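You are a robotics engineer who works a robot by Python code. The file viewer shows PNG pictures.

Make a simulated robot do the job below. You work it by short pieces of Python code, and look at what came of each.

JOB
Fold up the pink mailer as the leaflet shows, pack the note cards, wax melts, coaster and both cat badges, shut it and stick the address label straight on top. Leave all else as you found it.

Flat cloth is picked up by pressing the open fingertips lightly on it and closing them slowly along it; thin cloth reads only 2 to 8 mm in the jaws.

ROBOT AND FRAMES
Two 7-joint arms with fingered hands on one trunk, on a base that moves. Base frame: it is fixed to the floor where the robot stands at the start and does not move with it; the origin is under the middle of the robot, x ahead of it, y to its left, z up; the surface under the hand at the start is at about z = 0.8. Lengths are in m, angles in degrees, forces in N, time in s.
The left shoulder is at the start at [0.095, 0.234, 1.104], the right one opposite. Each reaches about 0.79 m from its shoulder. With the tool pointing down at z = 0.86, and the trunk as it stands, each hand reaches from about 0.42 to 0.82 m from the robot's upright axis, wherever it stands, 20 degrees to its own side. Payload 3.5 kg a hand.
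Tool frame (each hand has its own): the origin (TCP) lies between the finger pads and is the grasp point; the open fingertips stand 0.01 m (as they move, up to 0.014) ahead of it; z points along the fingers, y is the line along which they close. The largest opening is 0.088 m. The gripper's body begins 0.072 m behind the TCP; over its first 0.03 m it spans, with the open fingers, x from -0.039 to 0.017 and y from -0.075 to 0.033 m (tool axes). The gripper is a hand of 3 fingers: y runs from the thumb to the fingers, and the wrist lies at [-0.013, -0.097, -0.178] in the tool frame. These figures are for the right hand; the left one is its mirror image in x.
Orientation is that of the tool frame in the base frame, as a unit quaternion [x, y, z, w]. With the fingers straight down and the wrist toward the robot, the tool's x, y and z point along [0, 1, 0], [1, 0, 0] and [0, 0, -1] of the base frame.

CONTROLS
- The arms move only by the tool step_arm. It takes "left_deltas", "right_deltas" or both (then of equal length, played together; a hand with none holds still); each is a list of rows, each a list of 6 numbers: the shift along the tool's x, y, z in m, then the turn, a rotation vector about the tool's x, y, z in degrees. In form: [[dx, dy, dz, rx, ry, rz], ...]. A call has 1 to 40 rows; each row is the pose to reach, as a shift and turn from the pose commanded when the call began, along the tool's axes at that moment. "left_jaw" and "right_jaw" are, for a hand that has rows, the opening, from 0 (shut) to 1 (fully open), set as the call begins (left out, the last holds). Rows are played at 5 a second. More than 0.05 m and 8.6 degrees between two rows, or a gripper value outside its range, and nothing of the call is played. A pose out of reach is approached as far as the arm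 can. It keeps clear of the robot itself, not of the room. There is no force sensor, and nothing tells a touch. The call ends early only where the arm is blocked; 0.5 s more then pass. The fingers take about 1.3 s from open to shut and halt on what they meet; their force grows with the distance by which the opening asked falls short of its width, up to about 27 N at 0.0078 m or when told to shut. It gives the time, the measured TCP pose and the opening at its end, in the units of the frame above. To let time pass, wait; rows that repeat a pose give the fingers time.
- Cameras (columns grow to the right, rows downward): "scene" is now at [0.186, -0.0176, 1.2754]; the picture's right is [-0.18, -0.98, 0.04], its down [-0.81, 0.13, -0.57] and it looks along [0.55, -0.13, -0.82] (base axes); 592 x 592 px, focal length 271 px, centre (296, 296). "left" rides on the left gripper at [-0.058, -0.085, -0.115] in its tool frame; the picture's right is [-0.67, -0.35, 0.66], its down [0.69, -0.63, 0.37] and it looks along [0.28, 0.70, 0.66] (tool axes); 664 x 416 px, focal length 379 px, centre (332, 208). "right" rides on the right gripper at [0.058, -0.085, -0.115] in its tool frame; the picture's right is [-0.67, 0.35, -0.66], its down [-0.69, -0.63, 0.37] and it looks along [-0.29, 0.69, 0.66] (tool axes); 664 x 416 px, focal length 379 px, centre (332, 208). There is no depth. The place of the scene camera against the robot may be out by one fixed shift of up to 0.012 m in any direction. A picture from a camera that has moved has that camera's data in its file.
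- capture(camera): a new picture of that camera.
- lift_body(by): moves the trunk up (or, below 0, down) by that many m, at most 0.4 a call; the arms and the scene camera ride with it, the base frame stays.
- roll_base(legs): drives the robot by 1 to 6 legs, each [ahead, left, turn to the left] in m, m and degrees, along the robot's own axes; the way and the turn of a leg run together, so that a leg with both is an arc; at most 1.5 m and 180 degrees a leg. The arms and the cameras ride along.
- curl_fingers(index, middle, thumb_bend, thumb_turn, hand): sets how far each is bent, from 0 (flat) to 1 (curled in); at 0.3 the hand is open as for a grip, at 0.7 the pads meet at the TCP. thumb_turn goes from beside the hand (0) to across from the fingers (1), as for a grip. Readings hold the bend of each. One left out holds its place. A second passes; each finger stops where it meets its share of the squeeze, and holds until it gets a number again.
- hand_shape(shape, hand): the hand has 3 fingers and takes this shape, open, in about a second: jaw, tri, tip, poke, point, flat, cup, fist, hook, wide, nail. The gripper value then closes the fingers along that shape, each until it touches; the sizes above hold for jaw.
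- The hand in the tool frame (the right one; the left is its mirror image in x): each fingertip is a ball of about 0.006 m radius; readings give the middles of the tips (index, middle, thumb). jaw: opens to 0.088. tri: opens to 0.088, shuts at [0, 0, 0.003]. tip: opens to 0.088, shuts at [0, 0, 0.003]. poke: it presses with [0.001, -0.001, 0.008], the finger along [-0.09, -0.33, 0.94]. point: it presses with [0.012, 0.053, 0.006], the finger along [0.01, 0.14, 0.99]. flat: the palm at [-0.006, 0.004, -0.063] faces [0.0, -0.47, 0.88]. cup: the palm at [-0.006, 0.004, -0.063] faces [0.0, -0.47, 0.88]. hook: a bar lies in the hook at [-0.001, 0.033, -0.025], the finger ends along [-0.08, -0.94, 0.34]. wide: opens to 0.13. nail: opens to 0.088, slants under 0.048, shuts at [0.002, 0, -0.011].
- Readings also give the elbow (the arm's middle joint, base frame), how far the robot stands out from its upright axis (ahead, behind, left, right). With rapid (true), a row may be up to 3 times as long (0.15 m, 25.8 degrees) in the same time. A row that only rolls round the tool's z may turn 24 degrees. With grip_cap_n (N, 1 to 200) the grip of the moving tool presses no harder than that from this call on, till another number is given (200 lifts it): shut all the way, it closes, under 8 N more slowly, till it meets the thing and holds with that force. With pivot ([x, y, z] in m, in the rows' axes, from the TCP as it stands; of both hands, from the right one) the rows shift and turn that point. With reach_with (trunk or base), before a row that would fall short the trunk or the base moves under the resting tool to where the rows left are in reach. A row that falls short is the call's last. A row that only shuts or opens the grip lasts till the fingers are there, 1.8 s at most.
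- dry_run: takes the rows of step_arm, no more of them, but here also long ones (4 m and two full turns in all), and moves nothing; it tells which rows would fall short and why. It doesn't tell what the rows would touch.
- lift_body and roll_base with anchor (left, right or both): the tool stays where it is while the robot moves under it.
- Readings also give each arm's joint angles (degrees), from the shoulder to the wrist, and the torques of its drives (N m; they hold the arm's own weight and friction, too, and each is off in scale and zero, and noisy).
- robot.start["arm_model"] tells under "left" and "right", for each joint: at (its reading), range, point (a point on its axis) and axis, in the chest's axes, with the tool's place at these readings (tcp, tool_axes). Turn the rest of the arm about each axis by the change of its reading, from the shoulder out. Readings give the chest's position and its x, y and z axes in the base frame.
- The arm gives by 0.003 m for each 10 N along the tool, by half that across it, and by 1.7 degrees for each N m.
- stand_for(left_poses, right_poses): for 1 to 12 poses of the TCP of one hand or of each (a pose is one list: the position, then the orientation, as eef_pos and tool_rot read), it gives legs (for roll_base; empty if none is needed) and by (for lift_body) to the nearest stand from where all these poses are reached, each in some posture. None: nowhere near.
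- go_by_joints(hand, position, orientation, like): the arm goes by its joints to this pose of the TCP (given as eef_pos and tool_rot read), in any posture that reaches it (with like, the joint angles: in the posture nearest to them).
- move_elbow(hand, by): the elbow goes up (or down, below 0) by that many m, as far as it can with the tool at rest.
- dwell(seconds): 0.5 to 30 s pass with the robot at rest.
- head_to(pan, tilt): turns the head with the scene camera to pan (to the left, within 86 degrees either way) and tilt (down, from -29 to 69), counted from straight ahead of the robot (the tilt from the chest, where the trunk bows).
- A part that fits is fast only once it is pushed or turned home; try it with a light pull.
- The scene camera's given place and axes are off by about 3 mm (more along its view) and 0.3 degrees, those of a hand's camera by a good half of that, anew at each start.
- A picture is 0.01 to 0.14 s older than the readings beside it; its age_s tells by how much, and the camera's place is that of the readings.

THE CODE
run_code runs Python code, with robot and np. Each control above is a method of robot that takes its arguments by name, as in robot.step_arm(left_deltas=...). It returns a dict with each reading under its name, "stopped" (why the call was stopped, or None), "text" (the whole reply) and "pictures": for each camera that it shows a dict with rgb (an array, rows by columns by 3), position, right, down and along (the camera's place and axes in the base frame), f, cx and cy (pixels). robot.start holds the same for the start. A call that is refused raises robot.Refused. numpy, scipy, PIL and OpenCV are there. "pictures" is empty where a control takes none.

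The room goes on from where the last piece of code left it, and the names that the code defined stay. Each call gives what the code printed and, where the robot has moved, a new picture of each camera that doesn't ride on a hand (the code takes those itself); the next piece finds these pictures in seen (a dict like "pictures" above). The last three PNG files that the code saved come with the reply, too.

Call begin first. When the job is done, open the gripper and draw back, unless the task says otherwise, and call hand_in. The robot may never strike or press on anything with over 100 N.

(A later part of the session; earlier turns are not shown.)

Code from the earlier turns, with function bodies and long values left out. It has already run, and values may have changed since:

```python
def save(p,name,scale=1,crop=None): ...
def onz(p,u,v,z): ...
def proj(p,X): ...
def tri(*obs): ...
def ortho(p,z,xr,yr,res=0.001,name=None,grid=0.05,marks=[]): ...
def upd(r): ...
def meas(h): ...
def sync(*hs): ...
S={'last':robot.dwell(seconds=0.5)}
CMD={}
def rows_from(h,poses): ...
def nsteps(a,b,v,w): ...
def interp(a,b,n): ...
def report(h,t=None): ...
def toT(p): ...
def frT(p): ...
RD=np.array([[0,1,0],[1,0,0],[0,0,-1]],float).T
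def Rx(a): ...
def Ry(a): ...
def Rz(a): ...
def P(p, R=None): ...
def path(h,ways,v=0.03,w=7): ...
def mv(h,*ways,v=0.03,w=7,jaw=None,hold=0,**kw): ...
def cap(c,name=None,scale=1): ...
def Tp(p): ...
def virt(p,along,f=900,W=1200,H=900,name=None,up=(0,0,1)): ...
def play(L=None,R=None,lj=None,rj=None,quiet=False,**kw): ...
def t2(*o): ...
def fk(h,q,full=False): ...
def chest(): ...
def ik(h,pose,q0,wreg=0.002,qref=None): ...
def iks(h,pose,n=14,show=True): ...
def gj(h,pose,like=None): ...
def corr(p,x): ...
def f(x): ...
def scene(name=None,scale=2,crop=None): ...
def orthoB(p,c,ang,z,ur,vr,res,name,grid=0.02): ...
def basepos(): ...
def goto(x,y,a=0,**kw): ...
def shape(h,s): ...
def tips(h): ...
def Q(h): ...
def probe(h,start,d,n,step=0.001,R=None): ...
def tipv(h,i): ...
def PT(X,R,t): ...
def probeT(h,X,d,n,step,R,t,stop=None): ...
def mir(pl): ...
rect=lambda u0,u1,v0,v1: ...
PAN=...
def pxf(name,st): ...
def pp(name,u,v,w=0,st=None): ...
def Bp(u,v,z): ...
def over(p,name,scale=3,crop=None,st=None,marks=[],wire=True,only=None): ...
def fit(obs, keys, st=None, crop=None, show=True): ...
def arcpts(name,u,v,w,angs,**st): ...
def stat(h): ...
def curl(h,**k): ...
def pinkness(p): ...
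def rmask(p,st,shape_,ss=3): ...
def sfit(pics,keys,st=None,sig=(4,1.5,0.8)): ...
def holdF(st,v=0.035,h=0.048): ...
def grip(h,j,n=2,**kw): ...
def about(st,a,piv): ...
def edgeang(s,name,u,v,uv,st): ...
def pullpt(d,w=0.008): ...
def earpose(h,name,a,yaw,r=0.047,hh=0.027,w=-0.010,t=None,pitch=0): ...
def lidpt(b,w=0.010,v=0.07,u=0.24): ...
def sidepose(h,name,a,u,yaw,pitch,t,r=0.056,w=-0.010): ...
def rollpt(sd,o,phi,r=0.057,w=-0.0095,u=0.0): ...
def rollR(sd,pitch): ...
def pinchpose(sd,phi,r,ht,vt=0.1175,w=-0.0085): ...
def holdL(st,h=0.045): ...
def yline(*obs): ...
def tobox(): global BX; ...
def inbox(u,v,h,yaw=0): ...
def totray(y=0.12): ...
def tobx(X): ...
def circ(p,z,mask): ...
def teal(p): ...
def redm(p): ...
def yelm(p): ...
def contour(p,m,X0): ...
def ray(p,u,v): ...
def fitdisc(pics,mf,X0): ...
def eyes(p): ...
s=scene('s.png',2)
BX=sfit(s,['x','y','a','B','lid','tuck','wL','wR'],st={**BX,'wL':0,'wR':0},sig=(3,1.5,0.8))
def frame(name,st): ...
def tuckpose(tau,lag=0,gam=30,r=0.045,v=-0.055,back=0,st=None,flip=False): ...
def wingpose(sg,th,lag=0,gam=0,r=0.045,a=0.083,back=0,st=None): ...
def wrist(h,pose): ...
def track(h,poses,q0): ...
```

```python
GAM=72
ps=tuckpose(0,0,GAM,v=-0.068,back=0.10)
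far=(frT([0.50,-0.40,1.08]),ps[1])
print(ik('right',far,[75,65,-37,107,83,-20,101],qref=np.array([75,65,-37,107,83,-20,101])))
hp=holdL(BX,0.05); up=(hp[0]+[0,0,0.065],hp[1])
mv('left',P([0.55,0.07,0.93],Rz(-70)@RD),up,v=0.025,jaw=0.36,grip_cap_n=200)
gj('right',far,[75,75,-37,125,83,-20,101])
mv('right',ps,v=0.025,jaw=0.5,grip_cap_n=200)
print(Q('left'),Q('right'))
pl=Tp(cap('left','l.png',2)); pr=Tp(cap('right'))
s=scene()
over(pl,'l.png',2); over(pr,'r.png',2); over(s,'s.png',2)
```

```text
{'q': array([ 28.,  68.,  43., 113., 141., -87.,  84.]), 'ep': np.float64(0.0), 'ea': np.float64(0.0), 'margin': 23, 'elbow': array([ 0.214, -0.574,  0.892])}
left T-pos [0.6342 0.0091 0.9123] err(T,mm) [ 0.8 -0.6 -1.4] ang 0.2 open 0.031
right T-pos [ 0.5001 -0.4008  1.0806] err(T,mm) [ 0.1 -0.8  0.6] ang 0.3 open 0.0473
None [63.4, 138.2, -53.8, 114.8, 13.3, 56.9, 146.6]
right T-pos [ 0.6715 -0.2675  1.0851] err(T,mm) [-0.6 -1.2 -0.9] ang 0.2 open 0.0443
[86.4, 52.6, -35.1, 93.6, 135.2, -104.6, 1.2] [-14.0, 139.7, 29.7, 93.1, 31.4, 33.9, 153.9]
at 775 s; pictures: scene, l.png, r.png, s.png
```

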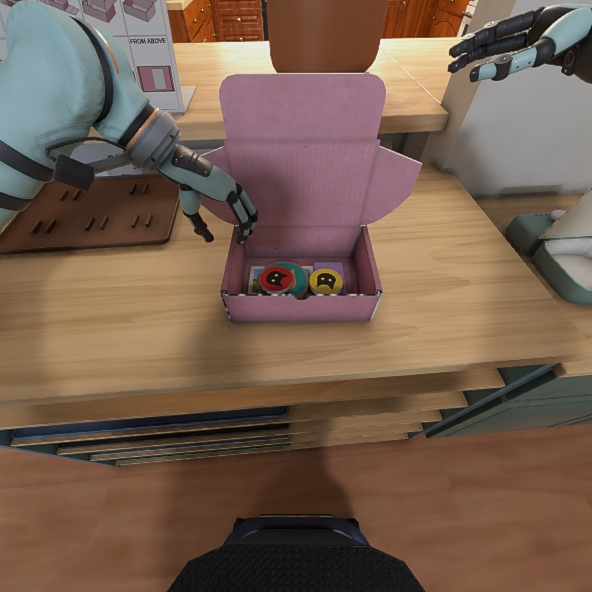

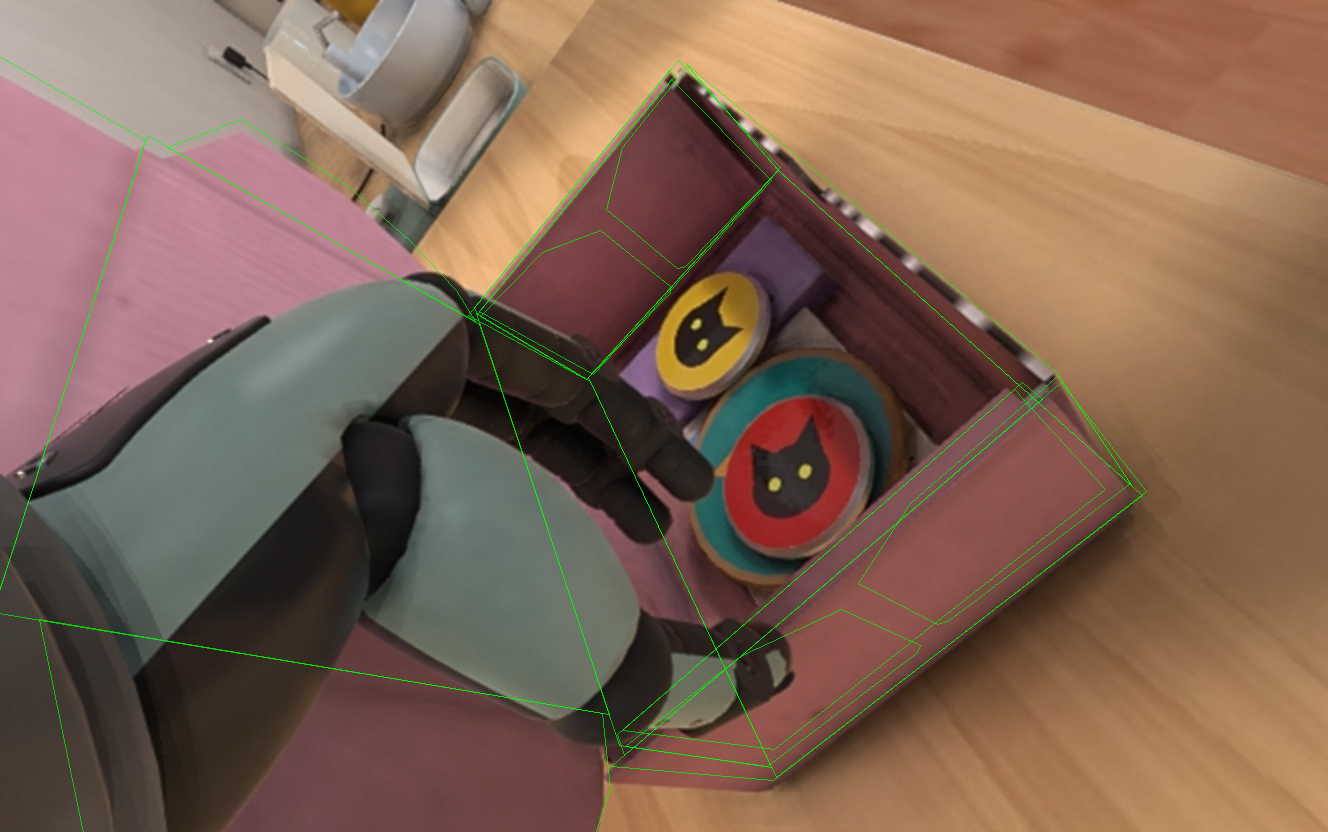

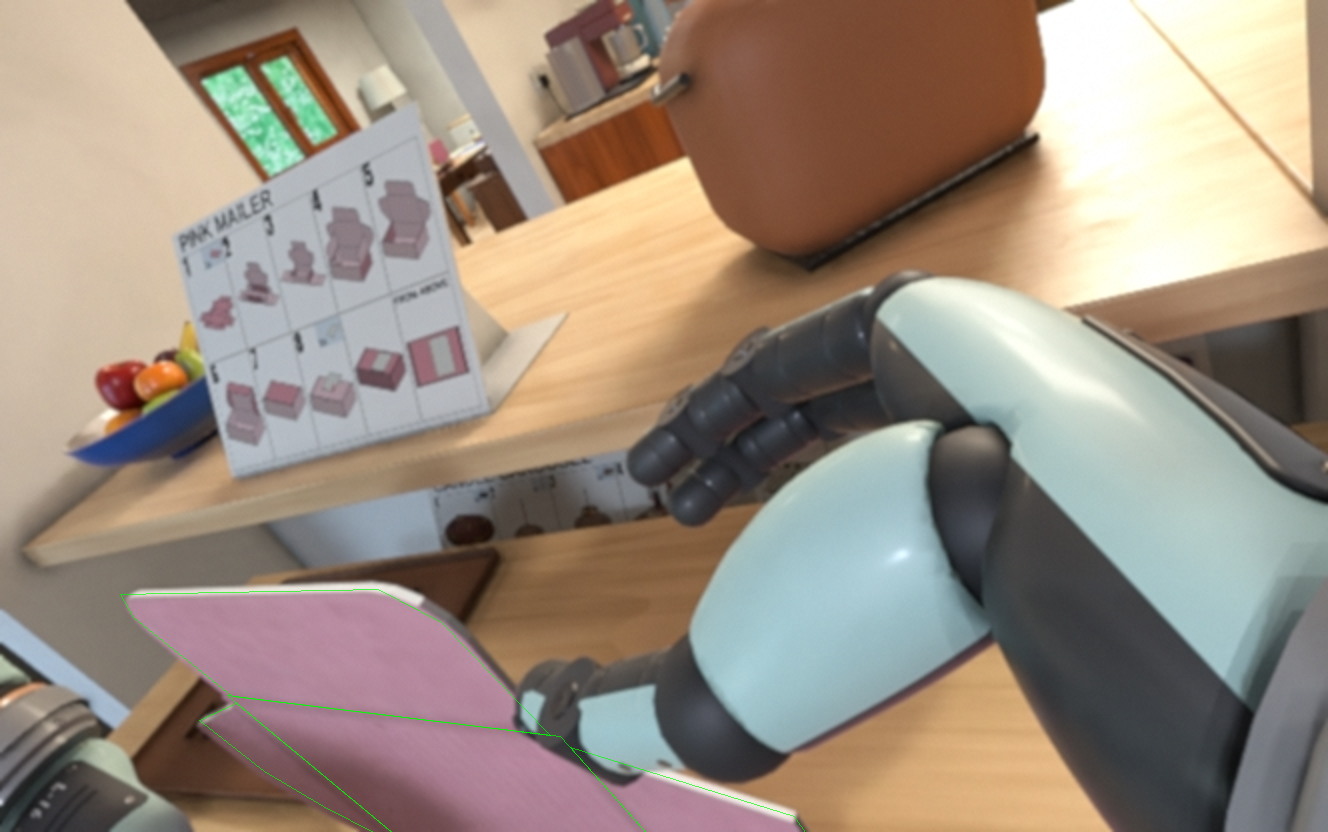

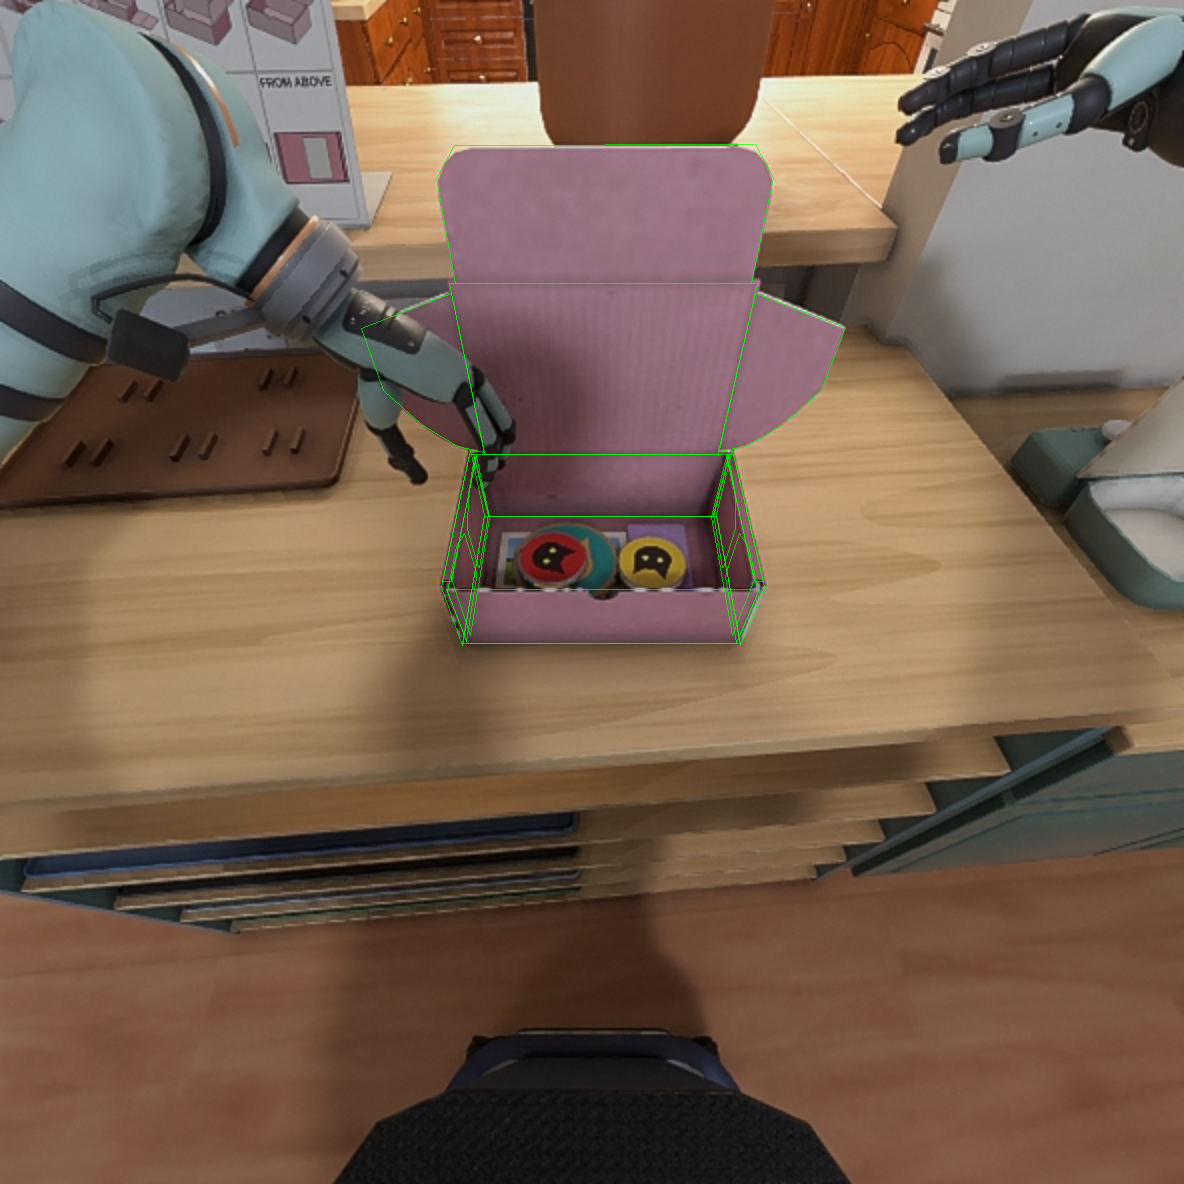

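```python
print(toT(S['last']['right_elbow']))
r=upd(robot.move_elbow(hand='right',by=-0.12)); print(r['stopped'],Q('right'),toT(S['last']['right_elbow'])); report('right')
track('right',[tuckpose(t,t*0.15,GAM,v=-0.068) for t in (0,20,40,60,80,108)],Q('right'))
iks('right',CMD['right'])
```

```text
[ 0.2775 -0.4861  1.1861]
None [-23.6, 134.5, 44.7, 92.5, 14.3, 29.4, 168.1] [ 0.2806 -0.5054  1.16  ]
right T-pos [ 0.6721 -0.2676  1.085 ] err(T,mm) [-0.1 -1.3 -1. ] ang 0.1 open 0.0443
    [-38. 142.  62.  97.  24.  11. 166.] 0.0 0.0 m 5 el [ 0.327 -0.481  1.148] wr [ 0.568 -0.336  1.096]
    [-33. 142.  52. 105.  97.  23.  75.] 0.1 0.1 m 5 el [ 0.318 -0.483  1.156] wr [ 0.545 -0.333  1.062]
    [-39. 141.  53. 110. 100.  41.  45.] 0.0 0.0 m 6 el [ 0.323 -0.49   1.141] wr [ 0.532 -0.332  1.023]
    [-48. 142.  56. 109.  90.  58.  26.] 0.0 0.0 m 5 el [ 0.337 -0.491  1.119] wr [ 0.532 -0.332  0.98 ]
    [-57. 145.  60. 105.  75.  74.  11.] 0.0 0.0 m 2 el [ 0.356 -0.486  1.093] wr [ 0.545 -0.333  0.94 ]
    [-65. 146.  64.  99.  57.  84.  -6.] 18.9 5.0 m 1 el [ 0.361 -0.489  1.07 ] wr [ 0.584 -0.337  0.893]
   {'q': array([ 71.,  72., -16.,  99., 118., -56.,  79.]), 'ep': np.float64(0.1), 'ea': np.float64(0.0), 'margin': 45, 'elbow': array([ 0.344, -0.542,  0.974])}
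   {'q': array([ 68.,  54.,   3.,  99., 109., -79.,  89.]), 'ep': np.float64(0.0), 'ea': np.float64(0.0), 'margin': 45, 'elbow': array([ 0.384, -0.496,  0.909])}
   {'q': array([  75.,   78.,  -25.,  100.,  -83.,   49., -131.]), 'ep': np.float64(0.0), 'ea': np.float64(0.0), 'margin': 41, 'elbow': array([ 0.332, -0.55 ,  0.998])}
   {'q': array([ 152.,   88., -130.,  100.,    7.,   25.,  171.]), 'ep': np.float64(0.0), 'ea': np.float64(0.0), 'margin': 1, 'elbow': array([ 0.29 , -0.525,  1.16 ])}
at 776 s; pictures: scene
```

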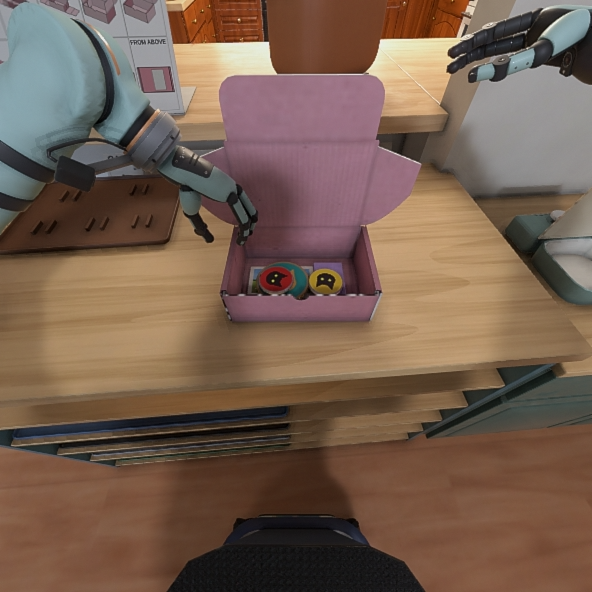

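```python
def jpath(h,q0,q1,n=8):
    c,C=chest()
    for t in np.linspace(0,1,n):
        q=np.array(q0)*(1-t)+np.array(q1)*t; o=fk(h,q,True); print('    tcp',toT(c+C@o[0]).round(3),'el',toT(c+C@o[2][3]).round(3))
mid=(frT([0.64,-0.38,1.12]),ps[1])
mv('right',mid,v=0.025)
q1=ik('right',mid,[71,72,-16,99,118,-56,79],qref=np.array([71,72,-16,99,118,-56,79])); print(q1,Q('right'))
jpath('right',Q('right'),q1['q'])
```

```text
right T-pos [ 0.6422 -0.3795  1.1202] err(T,mm) [2.2 0.5 0.2] ang 0.1 open 0.0443
{'q': array([ 62.,  79.,  -0.,  88., 139., -73.,  69.]), 'ep': np.float64(0.0), 'ea': np.float64(0.0), 'margin': 25, 'elbow': array([ 0.302, -0.564,  0.983])} [-7.2, 127.2, 25.8, 83.0, 2.5, 52.2, 166.2]
    tcp [ 0.638 -0.377  1.124] el [ 0.238 -0.53   1.156]
    tcp [ 0.653 -0.437  1.199] el [ 0.215 -0.549  1.136]
    tcp [ 0.657 -0.51   1.239] el [ 0.202 -0.565  1.109]
    tcp [ 0.661 -0.569  1.236] el [ 0.201 -0.577  1.078]
    tcp [ 0.673 -0.588  1.199] el [ 0.211 -0.583  1.047]
    tcp [ 0.684 -0.553  1.154] el [ 0.233 -0.584  1.019]
    tcp [ 0.677 -0.474  1.125] el [ 0.264 -0.578  0.997]
    tcp [ 0.639 -0.382  1.119] el [ 0.301 -0.565  0.985]
at 778 s; pictures: scene
```

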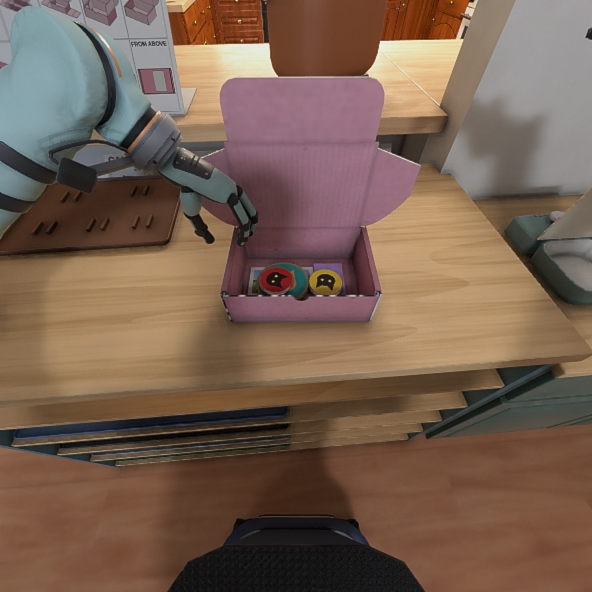

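```python
goal=(frT([0.66,-0.38,1.11]),ps[1])
q1=ik('right',goal,[71,72,-16,99,118,-56,79],qref=np.array([71,72,-16,99,108,-56,89])); print(q1)
gj('right',goal,q1['q'])
print(toT(S['last']['right_elbow']))
```

```text
{'q': array([ 65.,  73.,  -0.,  84., 135., -76.,  69.]), 'ep': np.float64(0.0), 'ea': np.float64(0.0), 'margin': 29, 'elbow': array([ 0.325, -0.552,  0.969])}
right T-pos [ 0.6594 -0.3796  1.1097] err(T,mm) [-0.6  0.4 -0.3] ang 0.1 open 0.0443
None [-13.2, 131.6, 26.3, 78.7, 9.6, 54.4, 159.7]
[ 0.2579 -0.52    1.1602]
at 779 s; pictures: scene
```

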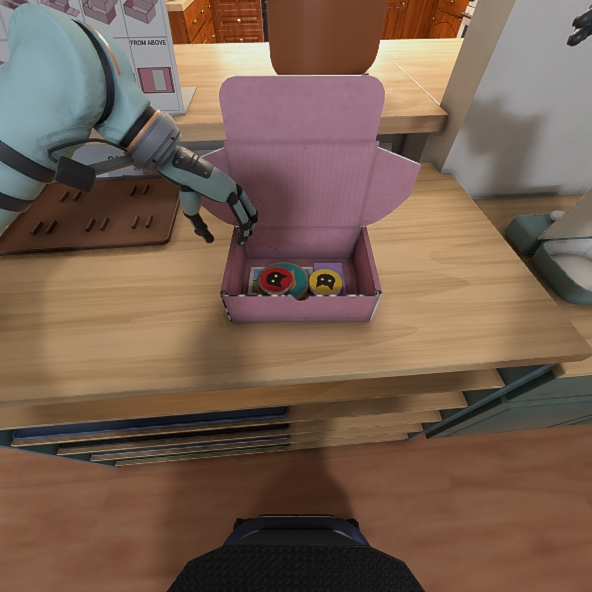

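```python
def qpose(h,q):
    c,C=chest(); p_,R_=fk(h,np.array(q,float)); return (c+C@p_,C@R_)
q0=np.array(Q('right')); qe=np.array([70,72,-10,92,120,-62,78.])
qm=(q0+qe)/2; qm[3]+=8
print(toT(qpose('right',qm)[0]),toT(qpose('right',qe)[0]))
jpath('right',q0,qm,4); jpath('right',qm,qe,4)
gj('right',qpose('right',qm),qm)
gj('right',goal,qe)
print(toT(S['last']['right_elbow']))
```

```text
[ 0.672  -0.5196  1.1829] [ 0.6883 -0.3238  1.1049]
    tcp [ 0.656 -0.379  1.114] el [ 0.257 -0.519  1.162]
    tcp [ 0.66  -0.443  1.181] el [ 0.219 -0.547  1.138]
    tcp [ 0.661 -0.501  1.204] el [ 0.201 -0.57   1.099]
    tcp [ 0.672 -0.52   1.183] el [ 0.207 -0.584  1.053]
    tcp [ 0.672 -0.52   1.183] el [ 0.207 -0.584  1.053]
    tcp [ 0.695 -0.516  1.146] el [ 0.236 -0.585  1.011]
    tcp [ 0.71  -0.441  1.113] el [ 0.283 -0.573  0.982]
    tcp [ 0.688 -0.324  1.105] el [ 0.34  -0.545  0.973]
right T-pos [ 0.6718 -0.519   1.1823] err(T,mm) [-0.2  0.6 -0.6] ang 0.1 open 0.0443
None [17.1, 136.0, -15.4, 93.1, 98.1, 37.4, 98.3]
right T-pos [ 0.6603 -0.3797  1.1105] err(T,mm) [0.3 0.3 0.5] ang 0.3 open 0.0443
None [-11.1, 133.0, 22.3, 79.0, 13.0, 55.1, 157.2]
[ 0.2567 -0.5158  1.1669]
at 783 s; pictures: scene
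```

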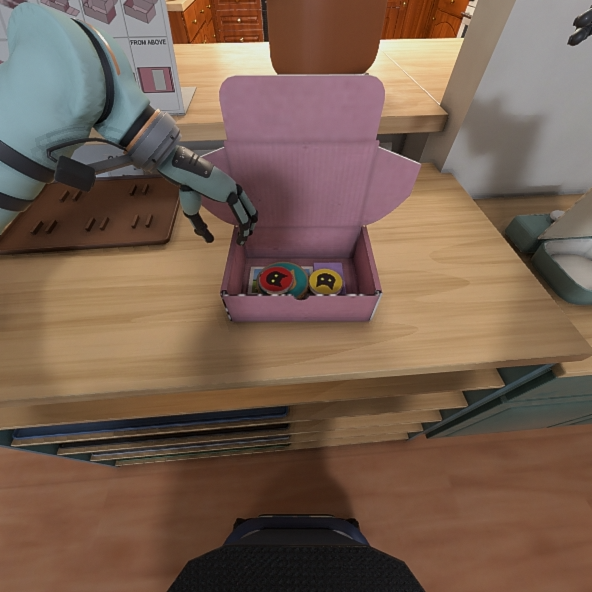

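```python
gj('right',P([0.44,-0.42,1.0],Rz(60)@Ry(-12)@RD),[23.5,86.3,28.1,121.5,144.1,-86.3,7.5])
print(toT(S['last']['right_elbow']))
ways=[(frT([0.60,-0.36,1.06]),ps[1]),ps]+[tuckpose(t,t*0.15,GAM,v=-0.068) for t in (0,20,40,60,80,108)]
r=robot.dry_run(right_deltas=rows_from('right',ways)); print(r['text'])
```

```text
right T-pos [ 0.4397 -0.4201  1.0001] err(T,mm) [-0.3 -0.1  0.1] ang 0.3 open 0.0443
None [-4.8, 88.0, 57.5, 112.9, 162.8, -97.6, -5.0]
[ 0.1405 -0.592   1.0035]
every row is in reach
right fingertips at the last pose, as now bent (base frame): [[0.556, -0.342, 1.02], [0.566, -0.352, 1.02], [0.561, -0.348, 0.963]]
at 786 s; pictures: scene
```

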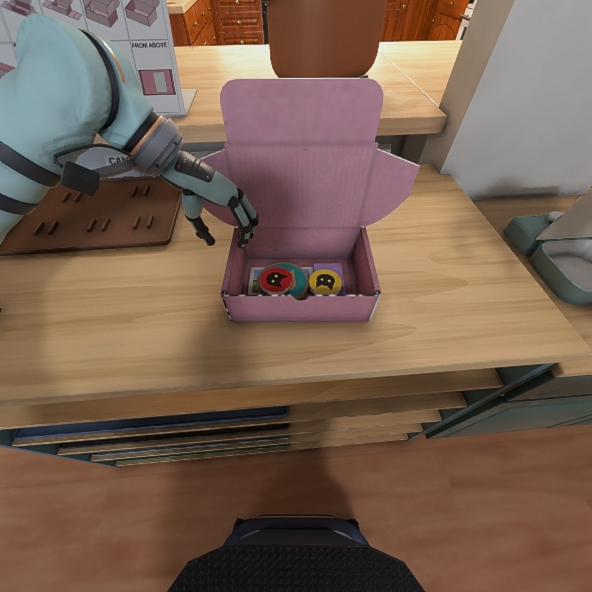

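```python
mv('right',ways[0],ps,v=0.025)
print(Q('right'),toT(S['last']['right_elbow']))
r=robot.dry_run(right_deltas=rows_from('right',ways[2:])); print(r['text'])
mv('left',hp,v=0.01,hold=1)
grip('left',0.0,5)
stat('left')
s=scene(); BX=sfit(s,['x','y','a'],sig=(2,0.8)); over(s,'s.png',2)
```

```text
right T-pos [ 0.6715 -0.2655  1.0857] err(T,mm) [-0.6  0.8 -0.3] ang 0.3 open 0.0443
[73.4, 77.8, -25.6, 100.1, 122.8, -47.5, 73.9] [ 0.3244 -0.5527  1.0091]
every row is in reach
right fingertips at the last pose, as now bent (base frame): [[0.556, -0.342, 1.02], [0.566, -0.352, 1.02], [0.561, -0.348, 0.963]]
left T-pos [0.6342 0.0103 0.8469] err(T,mm) [ 0.8  0.6 -1.8] ang 0.2 open 0.031
left opening 0.0061 [[-0.0043, 0.008, 0.0028], [0.01, 0.0088, 0.0032], [-0.0008, -0.0071, 0.0016]]
left T-pos [0.6343 0.0103 0.8469] err(T,mm) [ 0.9  0.6 -1.8] ang 0.2 open 0.0061
   tips  [[0.6293, 0.0028, 0.8441], [0.6435, 0.0006, 0.8437], [0.6342, 0.0175, 0.8453]] [0.69, 0.68, 0.67, 1.0] [13.63, 5.74, 5.48, 1.58, 0.55, 0.55, 0.1]
{'x': 0.6242, 'y': -0.095, 'a': -5.1}
at 795 s; pictures: scene, s.png
```

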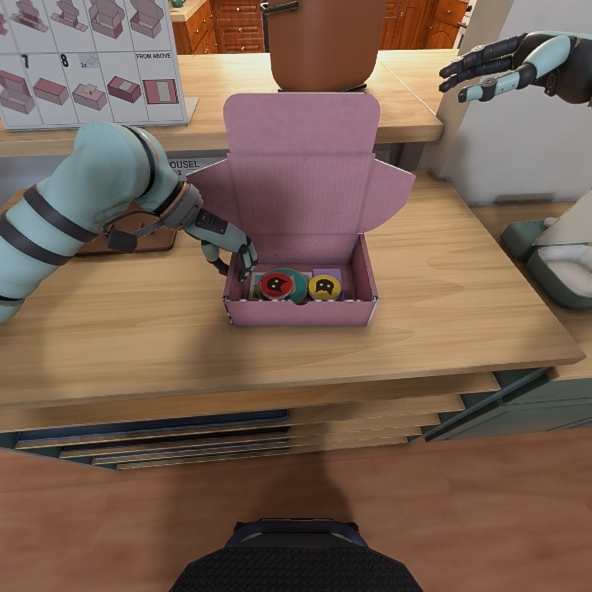

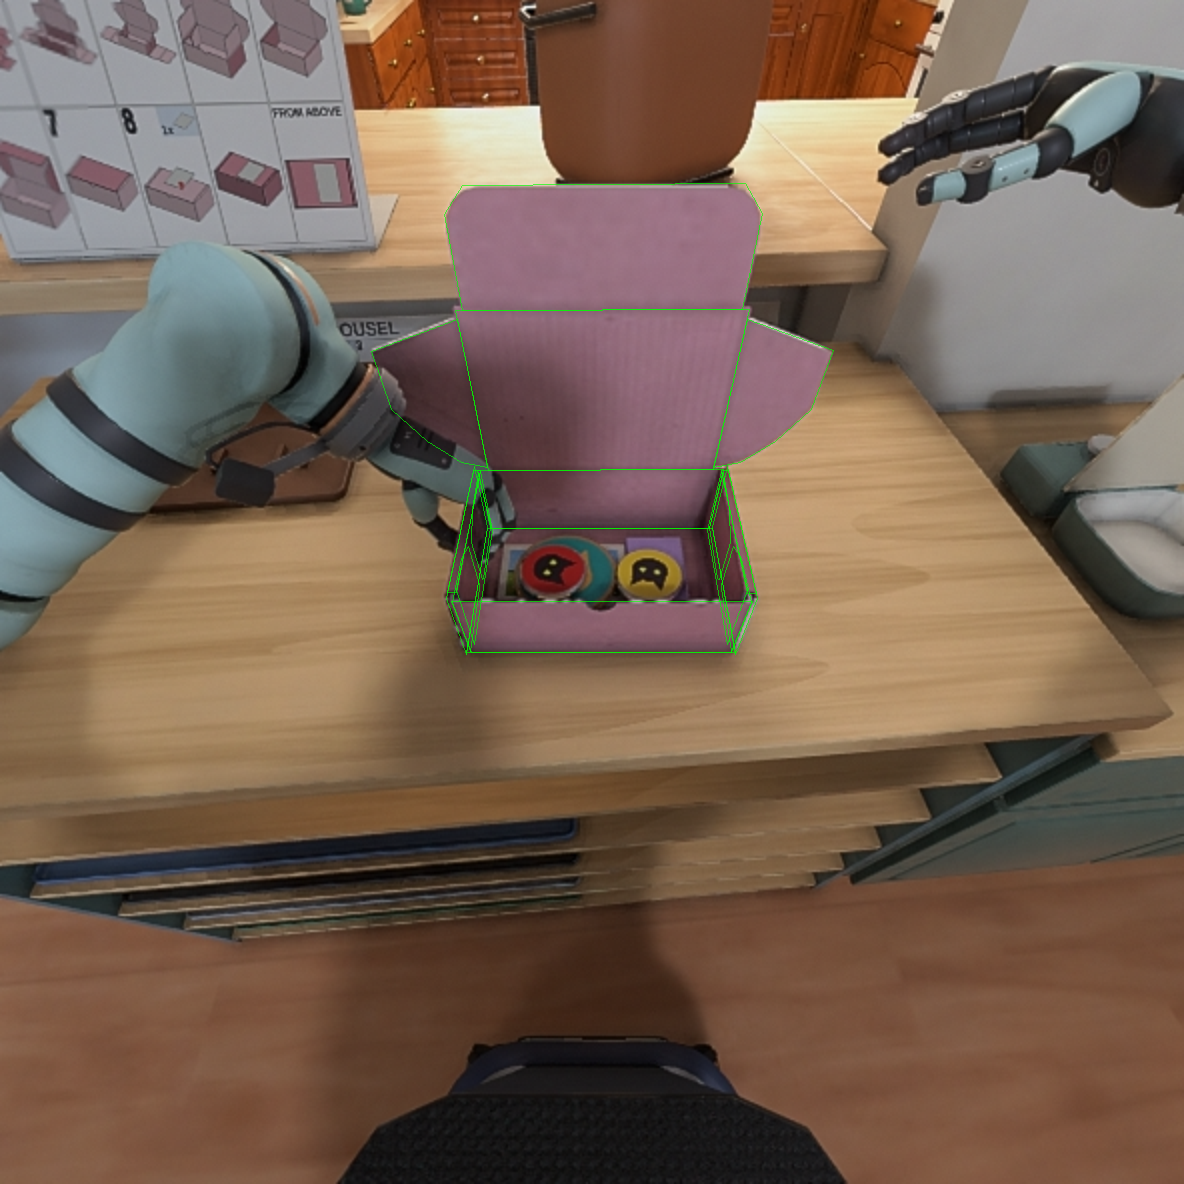

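```python
TP=lambda t,lag=0,back=0: tuckpose(t,lag,GAM,v=-0.066,back=back)
mv('right',TP(1,0,0.03),TP(1),v=0.015,hold=1)
grip('right',0.0,5)
stat('right')
mv('right',TP(10,-6),TP(22,-8),TP(34,-5),TP(45,0),v=0.008,w=4)
stat('right')
pl=Tp(cap('left')); pr=Tp(cap('right')); s=scene()
st={**BX,'tuck':45}
over(pr,'r.png',2,st=st); over(s,'s.png',3,(150,50,500,350),st=st)
```

```text
right T-pos [ 0.6805 -0.1705  1.0551] err(T,mm) [-0.1 -1.3  0.1] ang 0.4 open 0.0443
right opening 0.0003 [[0.0042, 0.001, 0.0033], [-0.0093, 0.0011, 0.003], [-0.0002, -0.008, 0.0018]]
right T-pos [ 0.6814 -0.1701  1.0538] err(T,mm) [ 0.7 -0.9 -1.2] ang 0.4 open 0.0003
   tips  [[0.6827, -0.1658, 1.0568], [0.6828, -0.1703, 1.0441], [0.6736, -0.1678, 1.0528]] [0.71, 0.71, 0.68, 1.0] [11.06, 6.5, 5.76, -0.22, -0.01, 0.58, -0.01]
right T-pos [ 0.647  -0.1674  1.046 ] err(T,mm) [-1.  -1.   5.6] ang 0.4 open 0.0003
right T-pos [ 0.647  -0.1674  1.046 ] err(T,mm) [-1.  -1.   5.6] ang 0.4 open 0.0003
   tips  [[0.6476, -0.1623, 1.0512], [0.6523, -0.1675, 1.0418], [0.64, -0.1647, 1.0441]] [0.69, 0.71, 0.68, 1.0] [5.23, 7.55, 0.43, -1.0, -0.22, -1.6, -0.43]
at 803 s; pictures: scene, r.png, s.png
```

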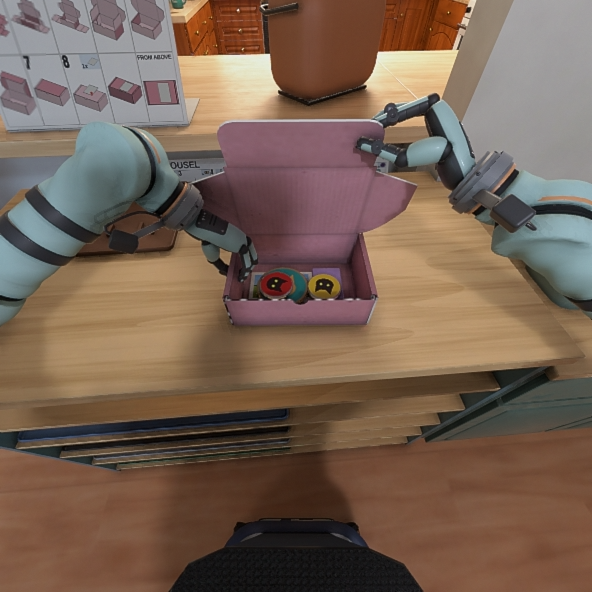

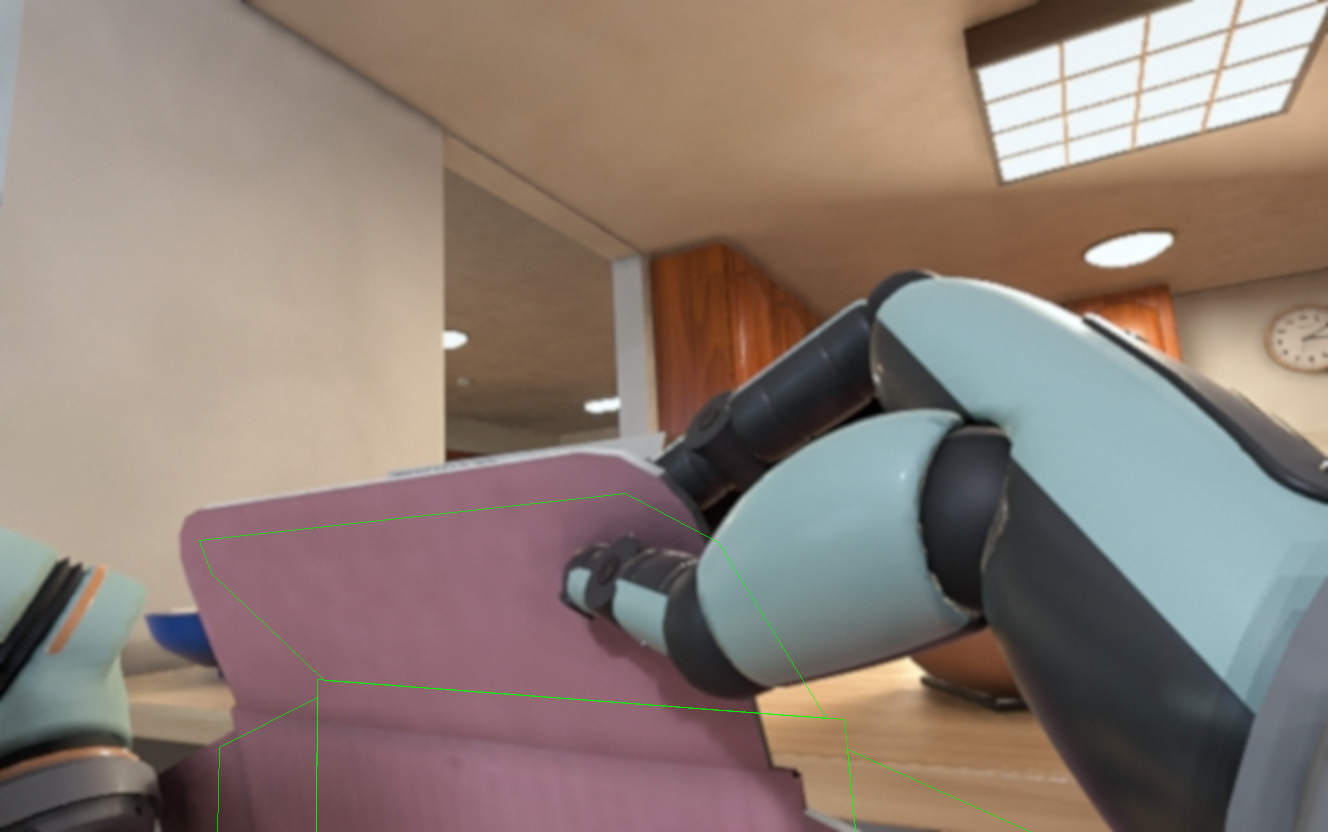

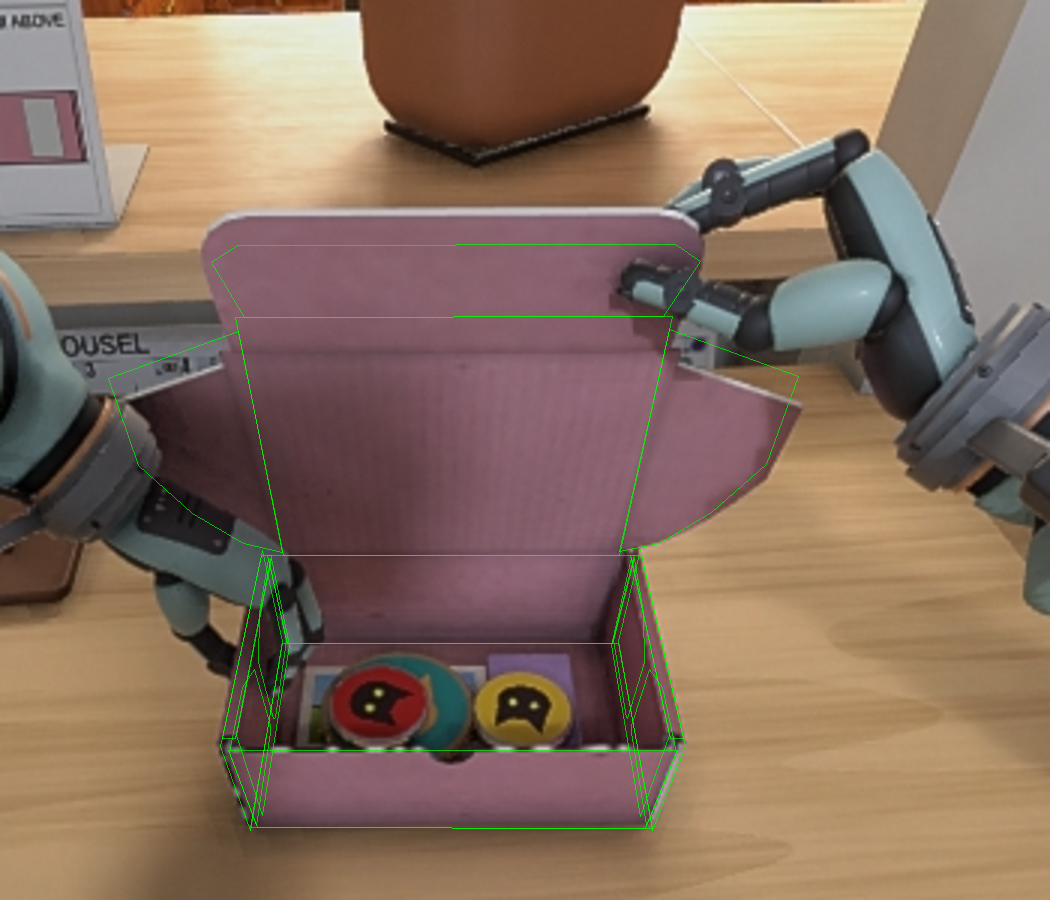

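```python
s45,pr45=s,pr
mv('right',TP(34,-5),TP(22,-8),TP(10,-6),TP(1,0),v=0.008,w=5)
grip('right',0.4,3)
stat('right')
st=sfit([s45],['lid','tuck'],st={**BX,'lid':9,'tuck':0})
over(pr45,'r.png',2,st=st)
s=scene(); st=sfit(s,['x','y','a','lid','tuck']); over(s,'s.png',3,(150,50,500,350),st=st)
```

```text
right T-pos [ 0.6809 -0.1676  1.0531] err(T,mm) [ 0.3  1.6 -1.9] ang 0.4 open 0.0003
right opening 0.0361 [[0.0052, 0.0245, 0.0025], [-0.0092, 0.0242, 0.0026], [-0.0004, -0.0253, 0.0027]]
right T-pos [ 0.6808 -0.1679  1.0531] err(T,mm) [ 0.1  1.3 -1.9] ang 0.2 open 0.0361
   tips  [[0.7054, -0.166, 1.0581], [0.7052, -0.1704, 1.0444], [0.6559, -0.1633, 1.051]] [0.54, 0.54, 0.53, 1.0] [10.91, 6.27, 5.67, -0.33, -0.04, 0.53, -0.03]
{'lid': 8.6, 'tuck': 17.3}
{'x': 0.6271, 'y': -0.094, 'a': -4.4, 'lid': 1.8, 'tuck': 2.8}
at 807 s; pictures: scene, r.png, s.png
```

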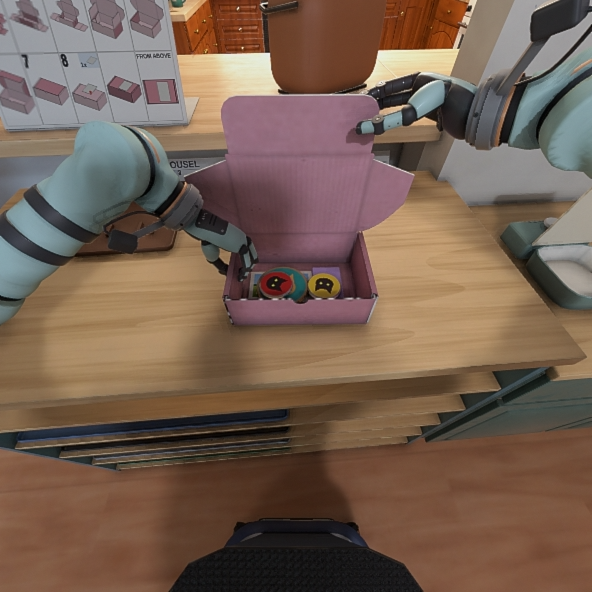

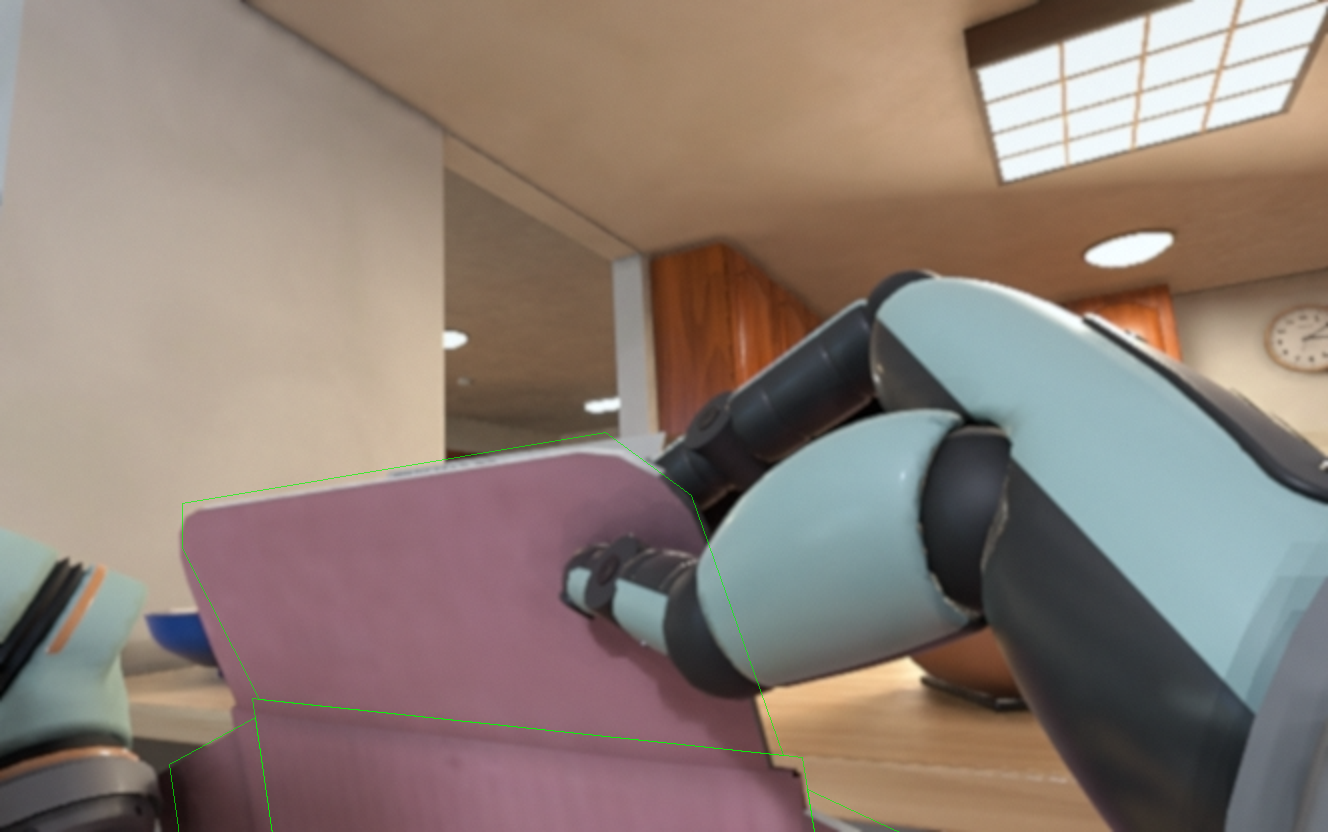

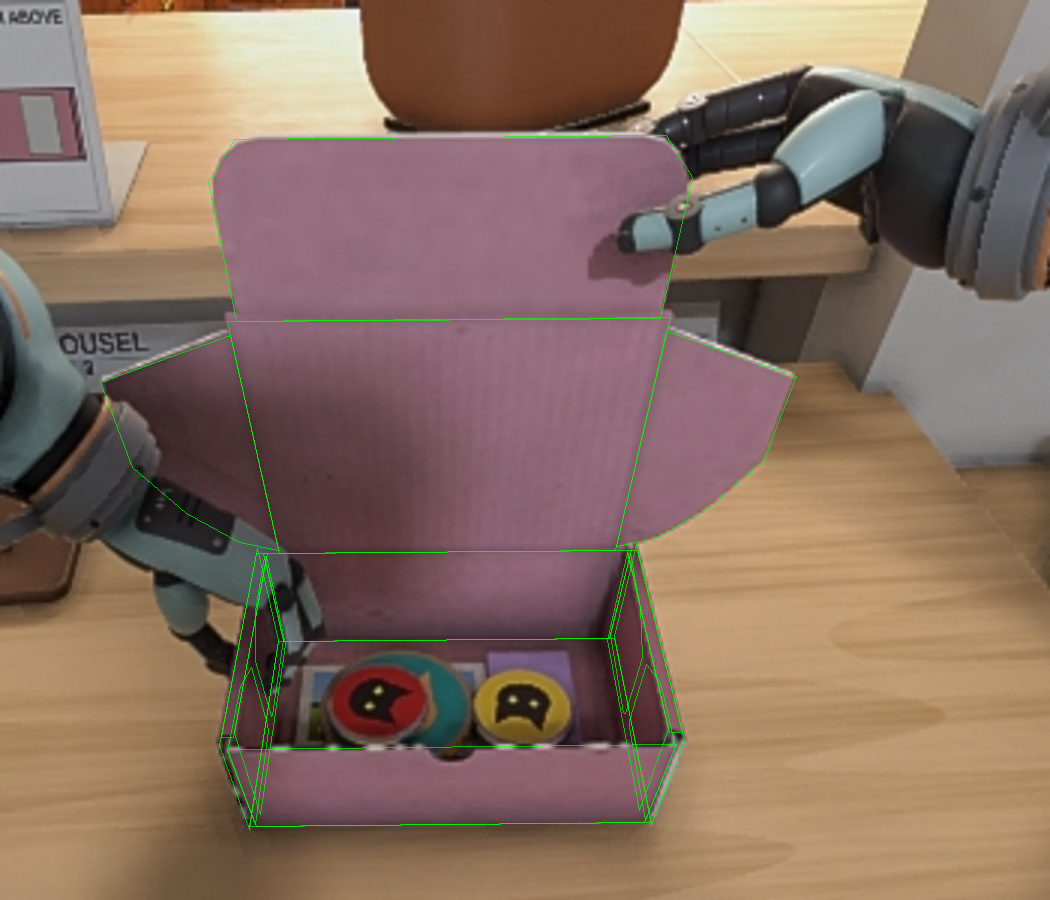

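```python
BX.update(x=0.6255,y=-0.0945,a=-4.8,lid=0.5,tuck=2)
def TQ(phi,t,lead=0,back=0): return tuckpose(t,-lead,GAM,r=0.054,v=-0.064,back=back,st={**BX,'lid':phi})
mv('right',TQ(0.5,2),v=0.01,hold=1)
grip('right',0.0,5)
t0=np.array(S['last']['right_joint torques'])
mv('right',TQ(5,8,20),TQ(9,18,30),TQ(10,30,30),v=0.008,w=5)
stat('right')
s=scene(); st=sfit(s,['lid','tuck'],st={**BX,'lid':12,'tuck':20})
mv('right',TQ(8,45,22),v=0.006,w=5)
stat('right')
pr=Tp(cap('right')); s=scene()
st=sfit(s,['lid','tuck'],st={**BX,'lid':10,'tuck':35})
over(pr,'r.png',2,st=st); over(s,'s.png',3,(150,50,500,350),st=st)
```

```text
right T-pos [ 0.6765 -0.1667  1.0636] err(T,mm) [ 0.2 -0.9 -0.2] ang 0.3 open 0.0361
right opening 0.0001 [[0.0049, 0.0034, 0.0015], [-0.0102, 0.0025, 0.0028], [0.0005, -0.007, 0.0026]]
right T-pos [ 0.6181 -0.1621  1.0473] err(T,mm) [-2.4 -0.9  1.2] ang 0.5 open 0.0001
right T-pos [ 0.6181 -0.1621  1.0473] err(T,mm) [-2.4 -0.9  1.2] ang 0.5 open 0.0001
   tips  [[0.6184, -0.1567, 1.0551], [0.626, -0.1629, 1.0443], [0.614, -0.16, 1.0439]] [0.69, 0.72, 0.68, 1.0] [8.23, 7.62, 3.08, 0.38, -0.2, -0.19, -0.14]
{'lid': 14.9, 'tuck': 16.2}
right T-pos [ 0.6134 -0.1616  1.0401] err(T,mm) [-3.3 -0.8  2.7] ang 0.4 open 0.0001
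right T-pos [ 0.6134 -0.1616  1.0401] err(T,mm) [-3.3 -0.8  2.7] ang 0.4 open 0.0001
   tips  [[0.6119, -0.1557, 1.0472], [0.6219, -0.1619, 1.0388], [0.6096, -0.1596, 1.0377]] [0.67, 0.72, 0.69, 1.0] [5.8, 7.62, 0.58, -0.96, -0.53, -1.32, -0.31]
{'lid': 7.1, 'tuck': 42.5}
at 815 s; pictures: scene, r.png, s.png
```

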